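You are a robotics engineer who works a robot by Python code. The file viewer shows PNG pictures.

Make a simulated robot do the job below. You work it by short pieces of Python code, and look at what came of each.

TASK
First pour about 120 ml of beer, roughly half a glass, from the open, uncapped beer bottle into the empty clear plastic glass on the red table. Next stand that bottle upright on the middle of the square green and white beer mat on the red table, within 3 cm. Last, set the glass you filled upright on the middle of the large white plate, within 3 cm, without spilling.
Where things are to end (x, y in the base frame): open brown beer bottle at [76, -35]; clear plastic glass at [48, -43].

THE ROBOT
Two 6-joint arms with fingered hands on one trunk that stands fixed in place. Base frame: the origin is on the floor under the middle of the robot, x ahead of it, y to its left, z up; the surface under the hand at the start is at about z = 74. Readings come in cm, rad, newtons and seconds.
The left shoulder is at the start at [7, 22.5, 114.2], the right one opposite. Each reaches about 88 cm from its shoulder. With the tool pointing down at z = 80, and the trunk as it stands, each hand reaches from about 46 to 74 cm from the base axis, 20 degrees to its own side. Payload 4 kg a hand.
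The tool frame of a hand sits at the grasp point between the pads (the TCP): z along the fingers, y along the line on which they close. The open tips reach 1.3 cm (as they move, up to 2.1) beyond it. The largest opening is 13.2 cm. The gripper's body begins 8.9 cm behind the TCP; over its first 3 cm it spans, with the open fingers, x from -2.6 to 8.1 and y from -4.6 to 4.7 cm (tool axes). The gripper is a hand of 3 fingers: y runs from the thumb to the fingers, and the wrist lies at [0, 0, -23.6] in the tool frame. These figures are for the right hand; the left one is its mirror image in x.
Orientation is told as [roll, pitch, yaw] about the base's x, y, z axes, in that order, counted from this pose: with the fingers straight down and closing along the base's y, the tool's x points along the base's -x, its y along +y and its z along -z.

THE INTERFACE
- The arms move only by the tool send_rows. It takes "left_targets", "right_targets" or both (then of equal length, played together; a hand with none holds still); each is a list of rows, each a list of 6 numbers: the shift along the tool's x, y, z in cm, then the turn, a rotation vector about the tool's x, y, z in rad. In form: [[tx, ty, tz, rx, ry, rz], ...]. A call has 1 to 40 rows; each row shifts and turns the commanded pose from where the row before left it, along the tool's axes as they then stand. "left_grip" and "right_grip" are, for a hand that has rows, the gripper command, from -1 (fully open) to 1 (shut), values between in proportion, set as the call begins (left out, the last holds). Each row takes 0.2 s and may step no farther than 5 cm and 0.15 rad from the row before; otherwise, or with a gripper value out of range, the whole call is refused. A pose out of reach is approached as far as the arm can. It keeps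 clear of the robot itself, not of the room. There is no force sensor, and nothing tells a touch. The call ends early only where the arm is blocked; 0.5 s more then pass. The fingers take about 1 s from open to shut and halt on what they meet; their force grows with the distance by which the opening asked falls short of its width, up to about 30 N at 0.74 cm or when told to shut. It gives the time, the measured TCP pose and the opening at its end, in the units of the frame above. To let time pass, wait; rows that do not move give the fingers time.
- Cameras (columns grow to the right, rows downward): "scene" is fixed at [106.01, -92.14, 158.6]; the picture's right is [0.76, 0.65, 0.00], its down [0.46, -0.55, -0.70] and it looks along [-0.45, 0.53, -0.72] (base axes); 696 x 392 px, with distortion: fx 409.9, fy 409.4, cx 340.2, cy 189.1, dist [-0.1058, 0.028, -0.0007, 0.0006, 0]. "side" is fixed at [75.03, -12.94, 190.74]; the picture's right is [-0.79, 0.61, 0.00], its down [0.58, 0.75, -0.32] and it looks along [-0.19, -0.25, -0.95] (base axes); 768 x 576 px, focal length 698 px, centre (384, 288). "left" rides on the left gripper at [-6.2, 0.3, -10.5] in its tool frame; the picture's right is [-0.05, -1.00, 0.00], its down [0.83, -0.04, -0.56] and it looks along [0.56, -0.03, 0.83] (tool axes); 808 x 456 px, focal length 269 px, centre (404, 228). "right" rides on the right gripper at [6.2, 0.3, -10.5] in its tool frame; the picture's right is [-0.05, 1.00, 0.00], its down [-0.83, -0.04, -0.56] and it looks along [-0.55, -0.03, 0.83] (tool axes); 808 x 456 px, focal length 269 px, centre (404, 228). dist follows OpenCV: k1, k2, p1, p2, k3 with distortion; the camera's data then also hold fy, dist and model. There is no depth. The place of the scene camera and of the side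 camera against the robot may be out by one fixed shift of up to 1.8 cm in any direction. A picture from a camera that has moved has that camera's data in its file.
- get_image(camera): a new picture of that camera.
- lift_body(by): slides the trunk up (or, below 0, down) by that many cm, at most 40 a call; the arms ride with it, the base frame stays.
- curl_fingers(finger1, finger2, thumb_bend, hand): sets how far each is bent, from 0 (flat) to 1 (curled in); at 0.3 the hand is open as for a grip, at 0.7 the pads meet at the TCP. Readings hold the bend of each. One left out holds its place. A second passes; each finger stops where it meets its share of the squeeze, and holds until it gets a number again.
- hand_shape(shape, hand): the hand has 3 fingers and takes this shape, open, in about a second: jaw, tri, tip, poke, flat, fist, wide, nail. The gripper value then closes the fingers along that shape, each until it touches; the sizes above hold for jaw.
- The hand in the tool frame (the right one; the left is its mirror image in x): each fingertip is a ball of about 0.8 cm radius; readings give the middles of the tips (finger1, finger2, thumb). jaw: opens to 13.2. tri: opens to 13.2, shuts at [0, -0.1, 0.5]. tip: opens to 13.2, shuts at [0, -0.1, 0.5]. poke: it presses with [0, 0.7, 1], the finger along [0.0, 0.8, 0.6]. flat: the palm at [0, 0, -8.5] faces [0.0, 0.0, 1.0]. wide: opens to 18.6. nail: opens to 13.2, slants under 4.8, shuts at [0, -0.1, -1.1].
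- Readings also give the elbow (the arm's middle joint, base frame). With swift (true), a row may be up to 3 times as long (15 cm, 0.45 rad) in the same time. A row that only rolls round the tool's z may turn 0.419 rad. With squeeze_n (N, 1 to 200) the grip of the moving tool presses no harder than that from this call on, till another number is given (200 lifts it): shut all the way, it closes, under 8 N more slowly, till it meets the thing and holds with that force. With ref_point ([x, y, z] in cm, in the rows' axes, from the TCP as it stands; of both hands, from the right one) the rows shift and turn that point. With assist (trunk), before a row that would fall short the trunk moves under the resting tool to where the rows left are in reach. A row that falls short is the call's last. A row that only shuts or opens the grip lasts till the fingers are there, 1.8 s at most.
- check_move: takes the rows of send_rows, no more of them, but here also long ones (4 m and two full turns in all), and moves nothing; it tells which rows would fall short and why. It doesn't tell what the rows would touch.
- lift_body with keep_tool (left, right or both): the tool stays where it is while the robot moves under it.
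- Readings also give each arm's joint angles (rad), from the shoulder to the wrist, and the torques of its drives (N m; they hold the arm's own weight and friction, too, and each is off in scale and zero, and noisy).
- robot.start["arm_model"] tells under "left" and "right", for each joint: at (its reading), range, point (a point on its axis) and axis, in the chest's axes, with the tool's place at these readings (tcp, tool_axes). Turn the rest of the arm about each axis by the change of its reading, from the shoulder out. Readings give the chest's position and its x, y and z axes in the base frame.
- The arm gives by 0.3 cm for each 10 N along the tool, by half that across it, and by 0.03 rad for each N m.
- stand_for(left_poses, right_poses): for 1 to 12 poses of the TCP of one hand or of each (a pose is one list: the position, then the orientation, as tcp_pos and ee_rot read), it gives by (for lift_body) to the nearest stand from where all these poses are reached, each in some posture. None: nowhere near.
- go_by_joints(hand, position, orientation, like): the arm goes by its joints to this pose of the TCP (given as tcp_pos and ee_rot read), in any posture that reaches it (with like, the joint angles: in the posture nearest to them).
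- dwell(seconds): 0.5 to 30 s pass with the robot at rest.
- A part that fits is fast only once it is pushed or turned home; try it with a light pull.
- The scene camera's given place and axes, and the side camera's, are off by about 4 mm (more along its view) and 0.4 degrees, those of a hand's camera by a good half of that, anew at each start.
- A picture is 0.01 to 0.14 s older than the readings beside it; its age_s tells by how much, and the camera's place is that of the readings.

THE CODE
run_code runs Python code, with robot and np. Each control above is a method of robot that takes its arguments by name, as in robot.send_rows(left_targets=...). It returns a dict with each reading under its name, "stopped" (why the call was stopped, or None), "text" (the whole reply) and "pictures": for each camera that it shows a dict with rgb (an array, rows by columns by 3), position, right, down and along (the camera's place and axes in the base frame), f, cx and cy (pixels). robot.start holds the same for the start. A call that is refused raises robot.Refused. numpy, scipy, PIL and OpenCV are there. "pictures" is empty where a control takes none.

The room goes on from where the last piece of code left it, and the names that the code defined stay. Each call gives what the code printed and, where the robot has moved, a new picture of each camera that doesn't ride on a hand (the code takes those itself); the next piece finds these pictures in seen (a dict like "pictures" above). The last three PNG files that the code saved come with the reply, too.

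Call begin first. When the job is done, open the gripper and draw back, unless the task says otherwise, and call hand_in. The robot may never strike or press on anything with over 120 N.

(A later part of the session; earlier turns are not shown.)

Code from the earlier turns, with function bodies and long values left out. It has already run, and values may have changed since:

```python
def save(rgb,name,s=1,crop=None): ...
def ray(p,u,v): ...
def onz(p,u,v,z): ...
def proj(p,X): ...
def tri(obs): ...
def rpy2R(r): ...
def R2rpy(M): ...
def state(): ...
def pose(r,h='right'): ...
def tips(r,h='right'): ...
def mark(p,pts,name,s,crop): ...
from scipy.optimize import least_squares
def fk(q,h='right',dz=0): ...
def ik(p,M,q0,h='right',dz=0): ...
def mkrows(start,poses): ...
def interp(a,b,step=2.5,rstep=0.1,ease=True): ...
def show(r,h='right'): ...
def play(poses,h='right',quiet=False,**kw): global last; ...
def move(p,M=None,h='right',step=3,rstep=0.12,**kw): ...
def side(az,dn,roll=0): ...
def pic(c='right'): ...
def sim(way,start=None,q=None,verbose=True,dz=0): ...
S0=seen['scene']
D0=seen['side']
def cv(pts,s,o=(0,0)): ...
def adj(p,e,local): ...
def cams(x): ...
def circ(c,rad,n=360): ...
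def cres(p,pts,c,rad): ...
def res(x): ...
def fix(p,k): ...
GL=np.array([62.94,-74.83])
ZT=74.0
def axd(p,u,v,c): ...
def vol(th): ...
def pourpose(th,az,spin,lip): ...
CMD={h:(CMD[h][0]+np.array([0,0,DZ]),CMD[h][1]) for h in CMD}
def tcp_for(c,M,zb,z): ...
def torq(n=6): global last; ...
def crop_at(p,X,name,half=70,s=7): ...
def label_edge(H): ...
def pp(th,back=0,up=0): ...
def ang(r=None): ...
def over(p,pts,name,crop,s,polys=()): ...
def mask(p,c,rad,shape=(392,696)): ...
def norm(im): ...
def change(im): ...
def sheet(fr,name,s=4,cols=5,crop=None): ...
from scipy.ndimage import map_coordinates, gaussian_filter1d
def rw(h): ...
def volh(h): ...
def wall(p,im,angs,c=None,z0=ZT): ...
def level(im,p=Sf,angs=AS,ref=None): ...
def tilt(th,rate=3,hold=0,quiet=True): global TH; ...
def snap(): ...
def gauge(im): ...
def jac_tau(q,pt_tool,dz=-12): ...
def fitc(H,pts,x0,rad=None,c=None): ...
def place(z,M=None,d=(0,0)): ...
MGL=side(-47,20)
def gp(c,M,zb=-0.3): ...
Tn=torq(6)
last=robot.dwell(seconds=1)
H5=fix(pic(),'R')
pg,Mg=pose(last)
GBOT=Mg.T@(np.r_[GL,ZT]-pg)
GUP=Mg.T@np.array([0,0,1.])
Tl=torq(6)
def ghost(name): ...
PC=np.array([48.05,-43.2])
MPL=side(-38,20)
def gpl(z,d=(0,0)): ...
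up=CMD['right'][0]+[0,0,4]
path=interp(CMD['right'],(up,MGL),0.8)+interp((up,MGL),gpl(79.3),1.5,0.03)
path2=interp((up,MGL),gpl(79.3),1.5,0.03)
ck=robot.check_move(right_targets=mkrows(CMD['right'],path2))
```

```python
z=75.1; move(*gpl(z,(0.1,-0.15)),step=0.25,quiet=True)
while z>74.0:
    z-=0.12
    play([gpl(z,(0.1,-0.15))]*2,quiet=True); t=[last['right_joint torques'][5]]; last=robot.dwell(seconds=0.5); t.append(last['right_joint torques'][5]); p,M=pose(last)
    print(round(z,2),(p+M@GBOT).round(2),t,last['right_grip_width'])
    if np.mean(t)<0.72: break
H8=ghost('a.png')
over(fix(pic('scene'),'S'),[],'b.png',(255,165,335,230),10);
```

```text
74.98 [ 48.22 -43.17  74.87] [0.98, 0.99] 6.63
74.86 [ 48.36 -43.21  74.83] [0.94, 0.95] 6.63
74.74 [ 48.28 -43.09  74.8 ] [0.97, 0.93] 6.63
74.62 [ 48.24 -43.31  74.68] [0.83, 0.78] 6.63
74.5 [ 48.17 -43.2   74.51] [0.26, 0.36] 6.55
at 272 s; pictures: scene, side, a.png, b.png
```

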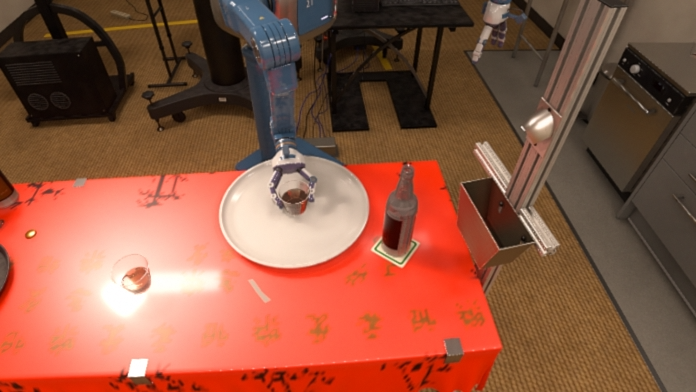

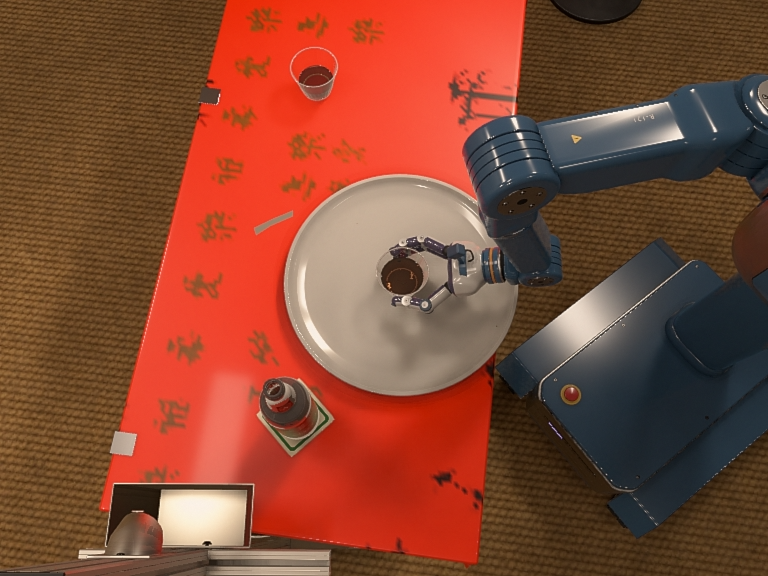

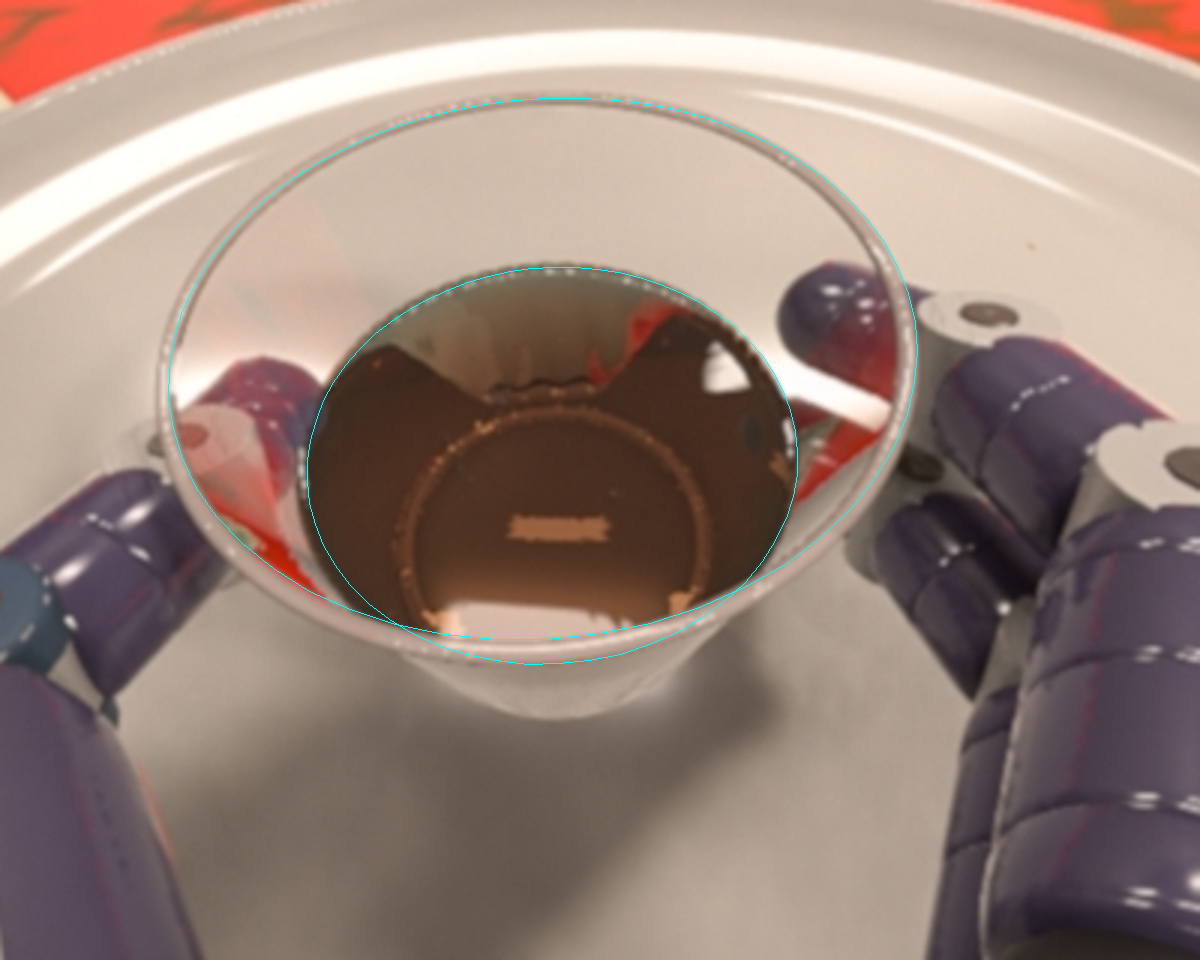

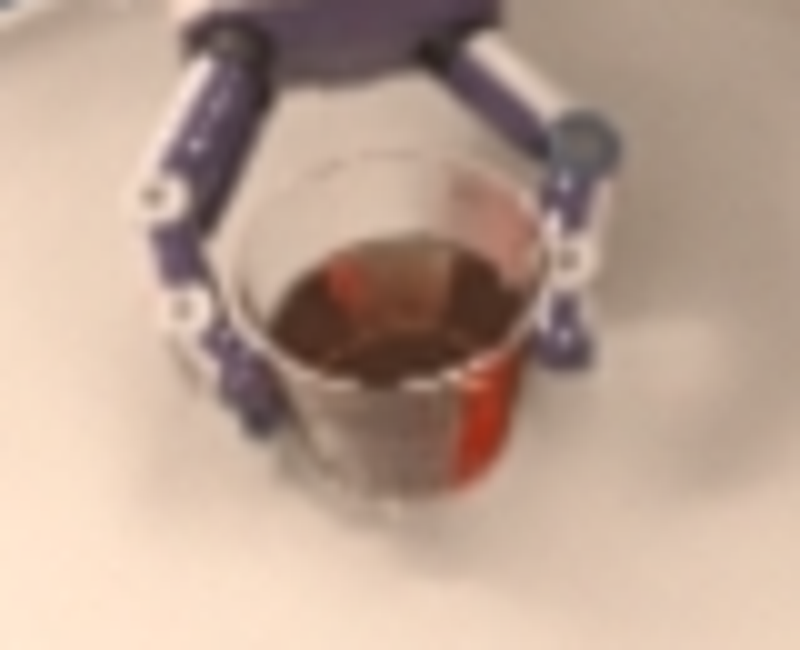

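```python
play([CMD['right']]*5,right_grip=-0.2,quiet=True); print(last['right_fingertips'])
play([CMD['right']]*6,right_grip=-1,quiet=True); print(last['right_fingertips'],last['right_joint torques'])
p0,M0=CMD['right']
b1=p0-5*M0[:,2]+[0,0,1]; b2=b1+[2,0,10]
sim([('b1',b1,M0),('b2',b2,side(-32,30)),('b3',[52,-36,102],side(-20,45))])
ck=robot.check_move(right_targets=mkrows(CMD['right'],interp(CMD['right'],(b1,M0),1.0))); print(ck['text'])
if 'every row is in reach' in ck['text']:
    move(b1,M0,step=1.0)
    H9=fix(pic(),'R'); GF=np.array([48.2,-43.2])
    over(H9,[],'a.png',(260,70,560,330),3,[circ([*GF,74.55+h],r_,60) for h,r_ in [(4.15,rw(4.15)),(6.8,4.36)]]);
```

```text
[[1.14, 4.7, 0.49], [-1.21, 4.84, 0.51], [-0.02, -4.97, 0.36]]
[[1.2, 7.35, 0.53], [-1.14, 7.4, 0.49], [-0.01, -7.63, 0.39]] [11.96, -2.64, 3.83, 2.03, 0.0, 0.71, -0.05]
b1 [1.828 0.366 0.    2.332 0.323 1.758 1.657] maxstep 0.07 err 0.0 [ 39.181 -34.036 118.108  27.24  -26.981  89.401]
b2 [2.532 1.145 0.    2.513 0.176 1.399 0.666] maxstep 0.23 err 1.48 [ 19.452 -51.879 122.898  30.735 -30.102 102.529]
b3 [2.967 0.632 0.    2.387 0.983 0.719 0.367] maxstep 0.2 err 1.7 [ 17.11  -41.568 138.832  37.369 -29.122 117.592]
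every row is in reach
right fingertips at the last pose, as now bent (base frame): [[40.9, -46.8, 82.2], [40.3, -46.3, 79.9], [49.8, -34.7, 81.1]]
t 277.8 stop None pos [44.87, -40.54, 81.29] rot [-0.001, 1.224, 2.472] w 13.08 
 q [1.817, 0.333, 0.0, 2.318, 0.351, 1.751, 1.684] tau [11.03, -2.93, 3.67, 2.24, 0.14, 0.76, -0.03] elbow [37.06, -33.1, 118.45] chest [2.21, 0.11, 114.36]
 err [ 0.127  0.114 -0.028] 0.006
at 278 s; pictures: scene, side, a.png
```

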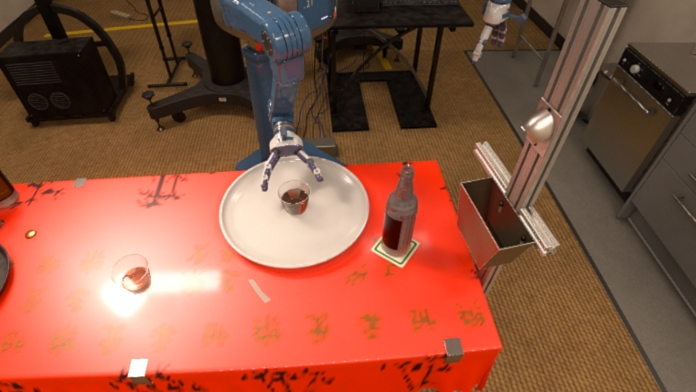

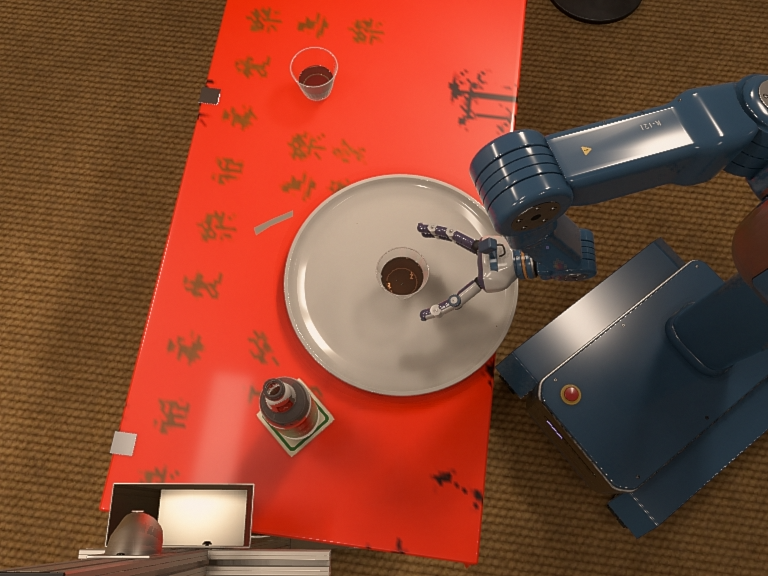

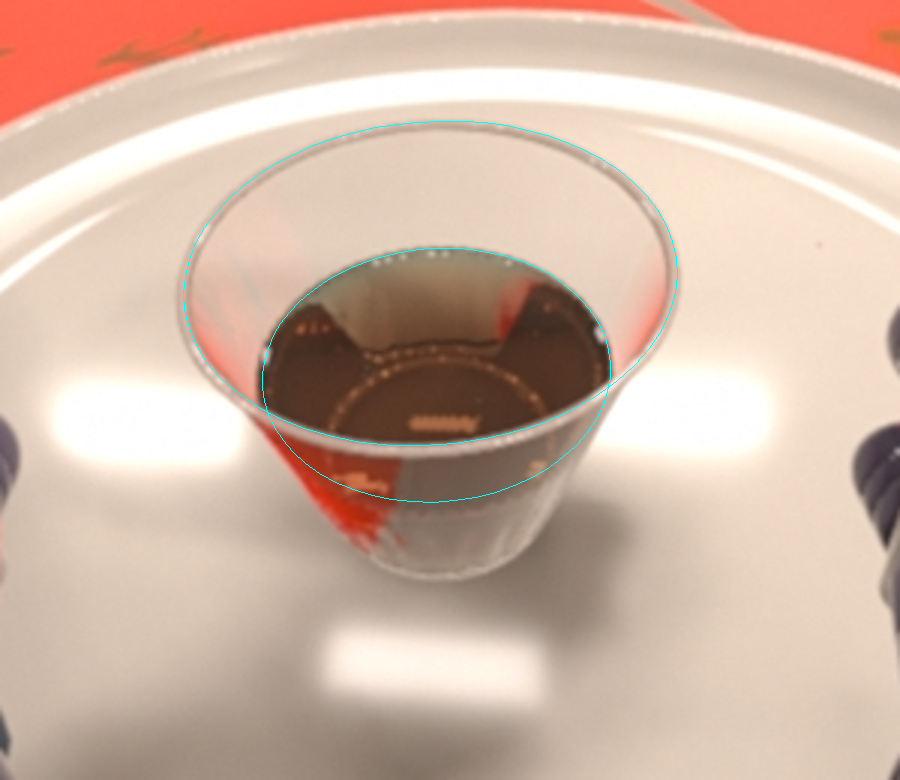

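```python
last=robot.lift_body(by=14); show(last)
last=robot.dwell(seconds=3)
Dp=fix(pic('side'),'D'); Sp=fix(pic('scene'),'S'); Hf=fix(pic(),'R')
# plate centre from its rim in the unobstructed side picture
im=D0['rgb'].astype(float); Dq=fix(S0,'S'); Dz=fix(Dp,'D') if False else Dp
pts=[]
for a in np.radians(np.arange(-150,100,6)):
    rr_=np.arange(19,22,0.02); uv=proj(Dp,np.stack([48+rr_*np.cos(a),-43.3+rr_*np.sin(a),76.6+0*rr_],1))
    g=map_coordinates(Dp['rgb'][...,2].astype(float),[uv[:,1]-.5,uv[:,0]-.5],order=1); k=np.where(g>75)[0]
    if len(k) and k[-1]<len(g)-1: pts.append(uv[k[-1]])
s=least_squares(lambda y:cres(Dp,pts,np.r_[y[:2],76.6],y[2]),[48,-43,20],loss='soft_l1'); print('plate',s.x,np.std(s.fun))
a=over(Dp,[[48,-43,74.5],[76,-35,100.95]],'a.png',(170,140,540,480),3,[circ([48,-43,81.35],4.36,60)])
over(Sp,[[48,-43,74.5],[76,-35,100.95]],'b.png',(190,130,460,350),4,[circ([48,-43,81.35],4.36,60),circ([76,-35,74.15],3.65,60)])
save(Hf['rgb'],'c.png',1.5)
```

```text
t 280.1 stop None pos [44.95, -40.45, 95.22] rot [-0.003, 1.225, 2.471] w 13.08 
 q [1.815, 0.339, 0.0, 2.325, 0.347, 1.759, 1.684] tau [12.09, -2.08, 3.73, 3.02, 0.12, 0.61, -0.15] elbow [37.35, -33.33, 132.53] chest [2.45, 0.01, 128.16]
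plate [ 47.978 -43.313  20.415] 0.15452924331582976
at 283 s; pictures: scene, side, a.png, b.png, c.png
```

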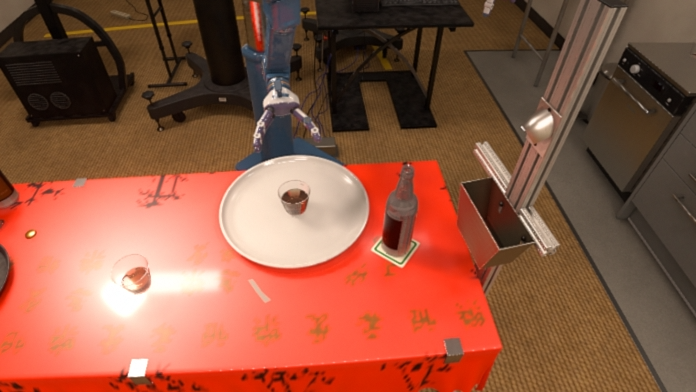

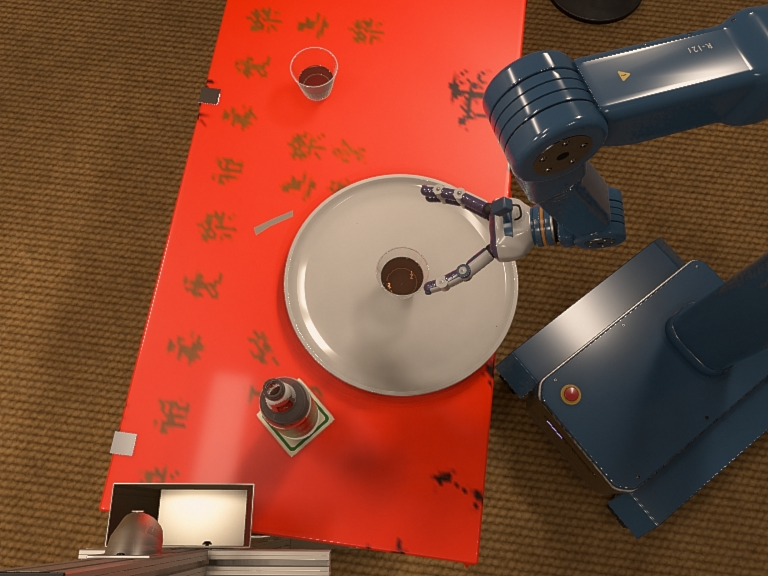

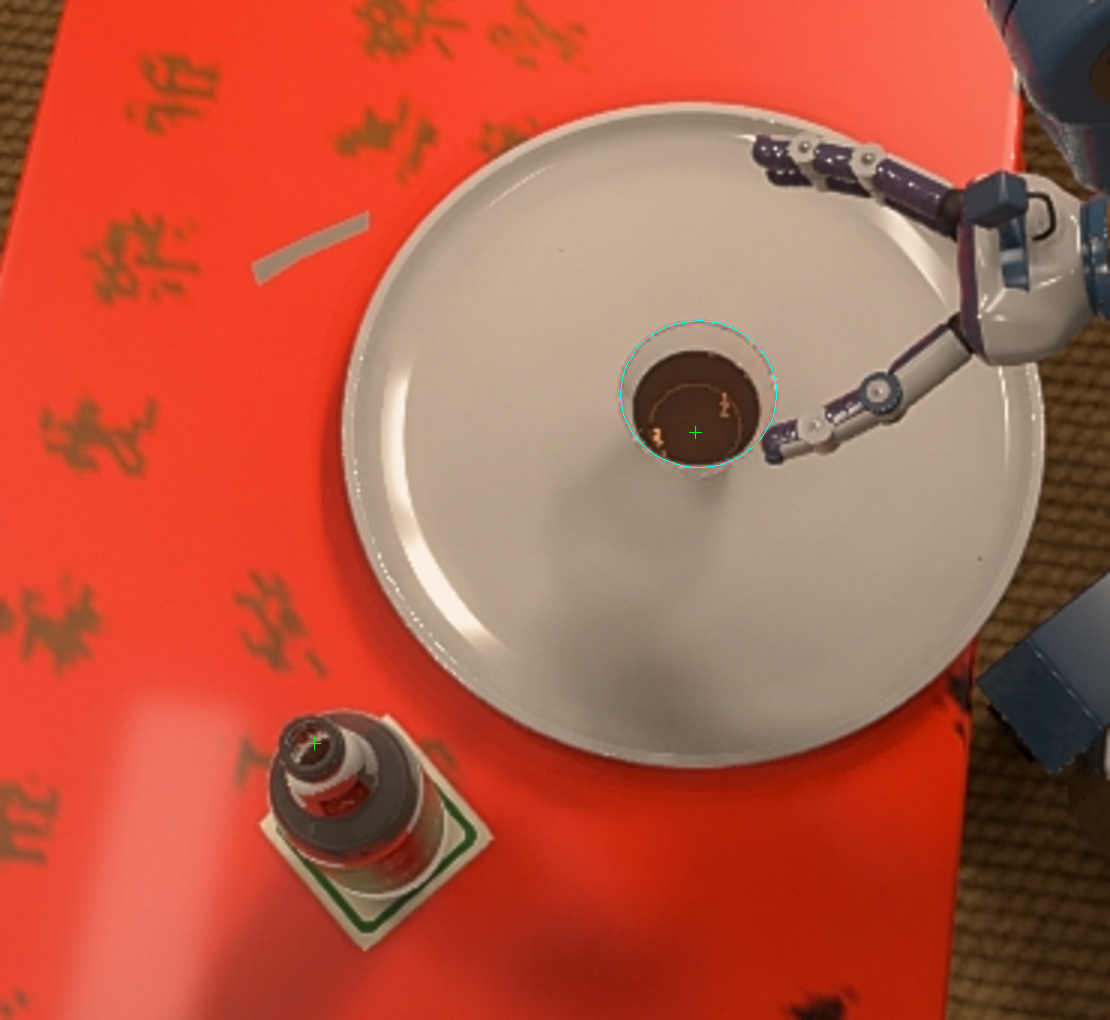

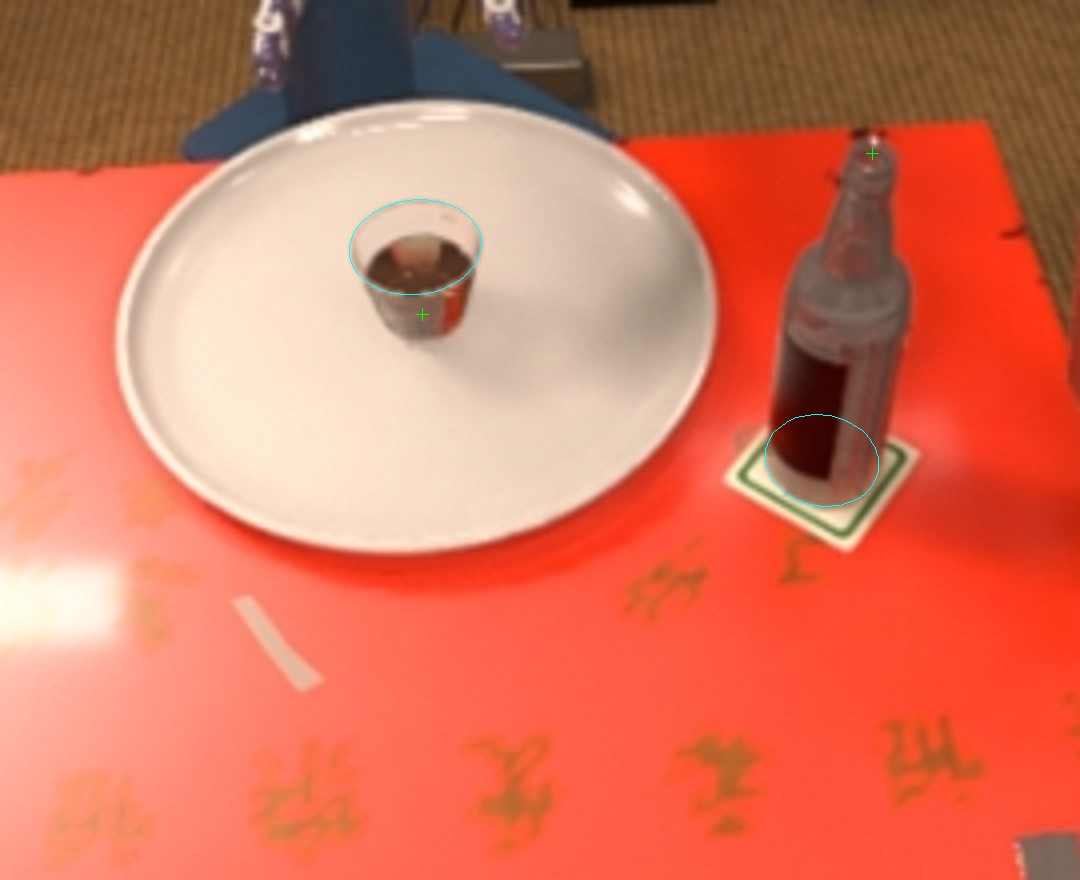

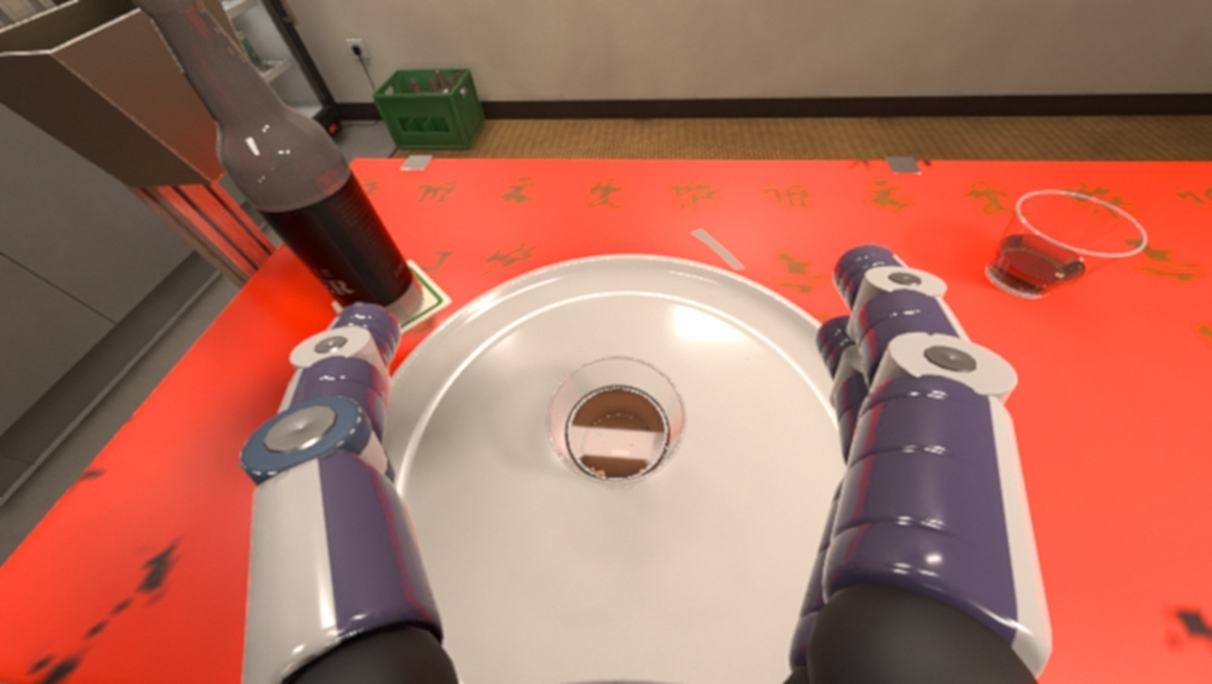

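Request:
hand_in()

```text
Handed in.
```

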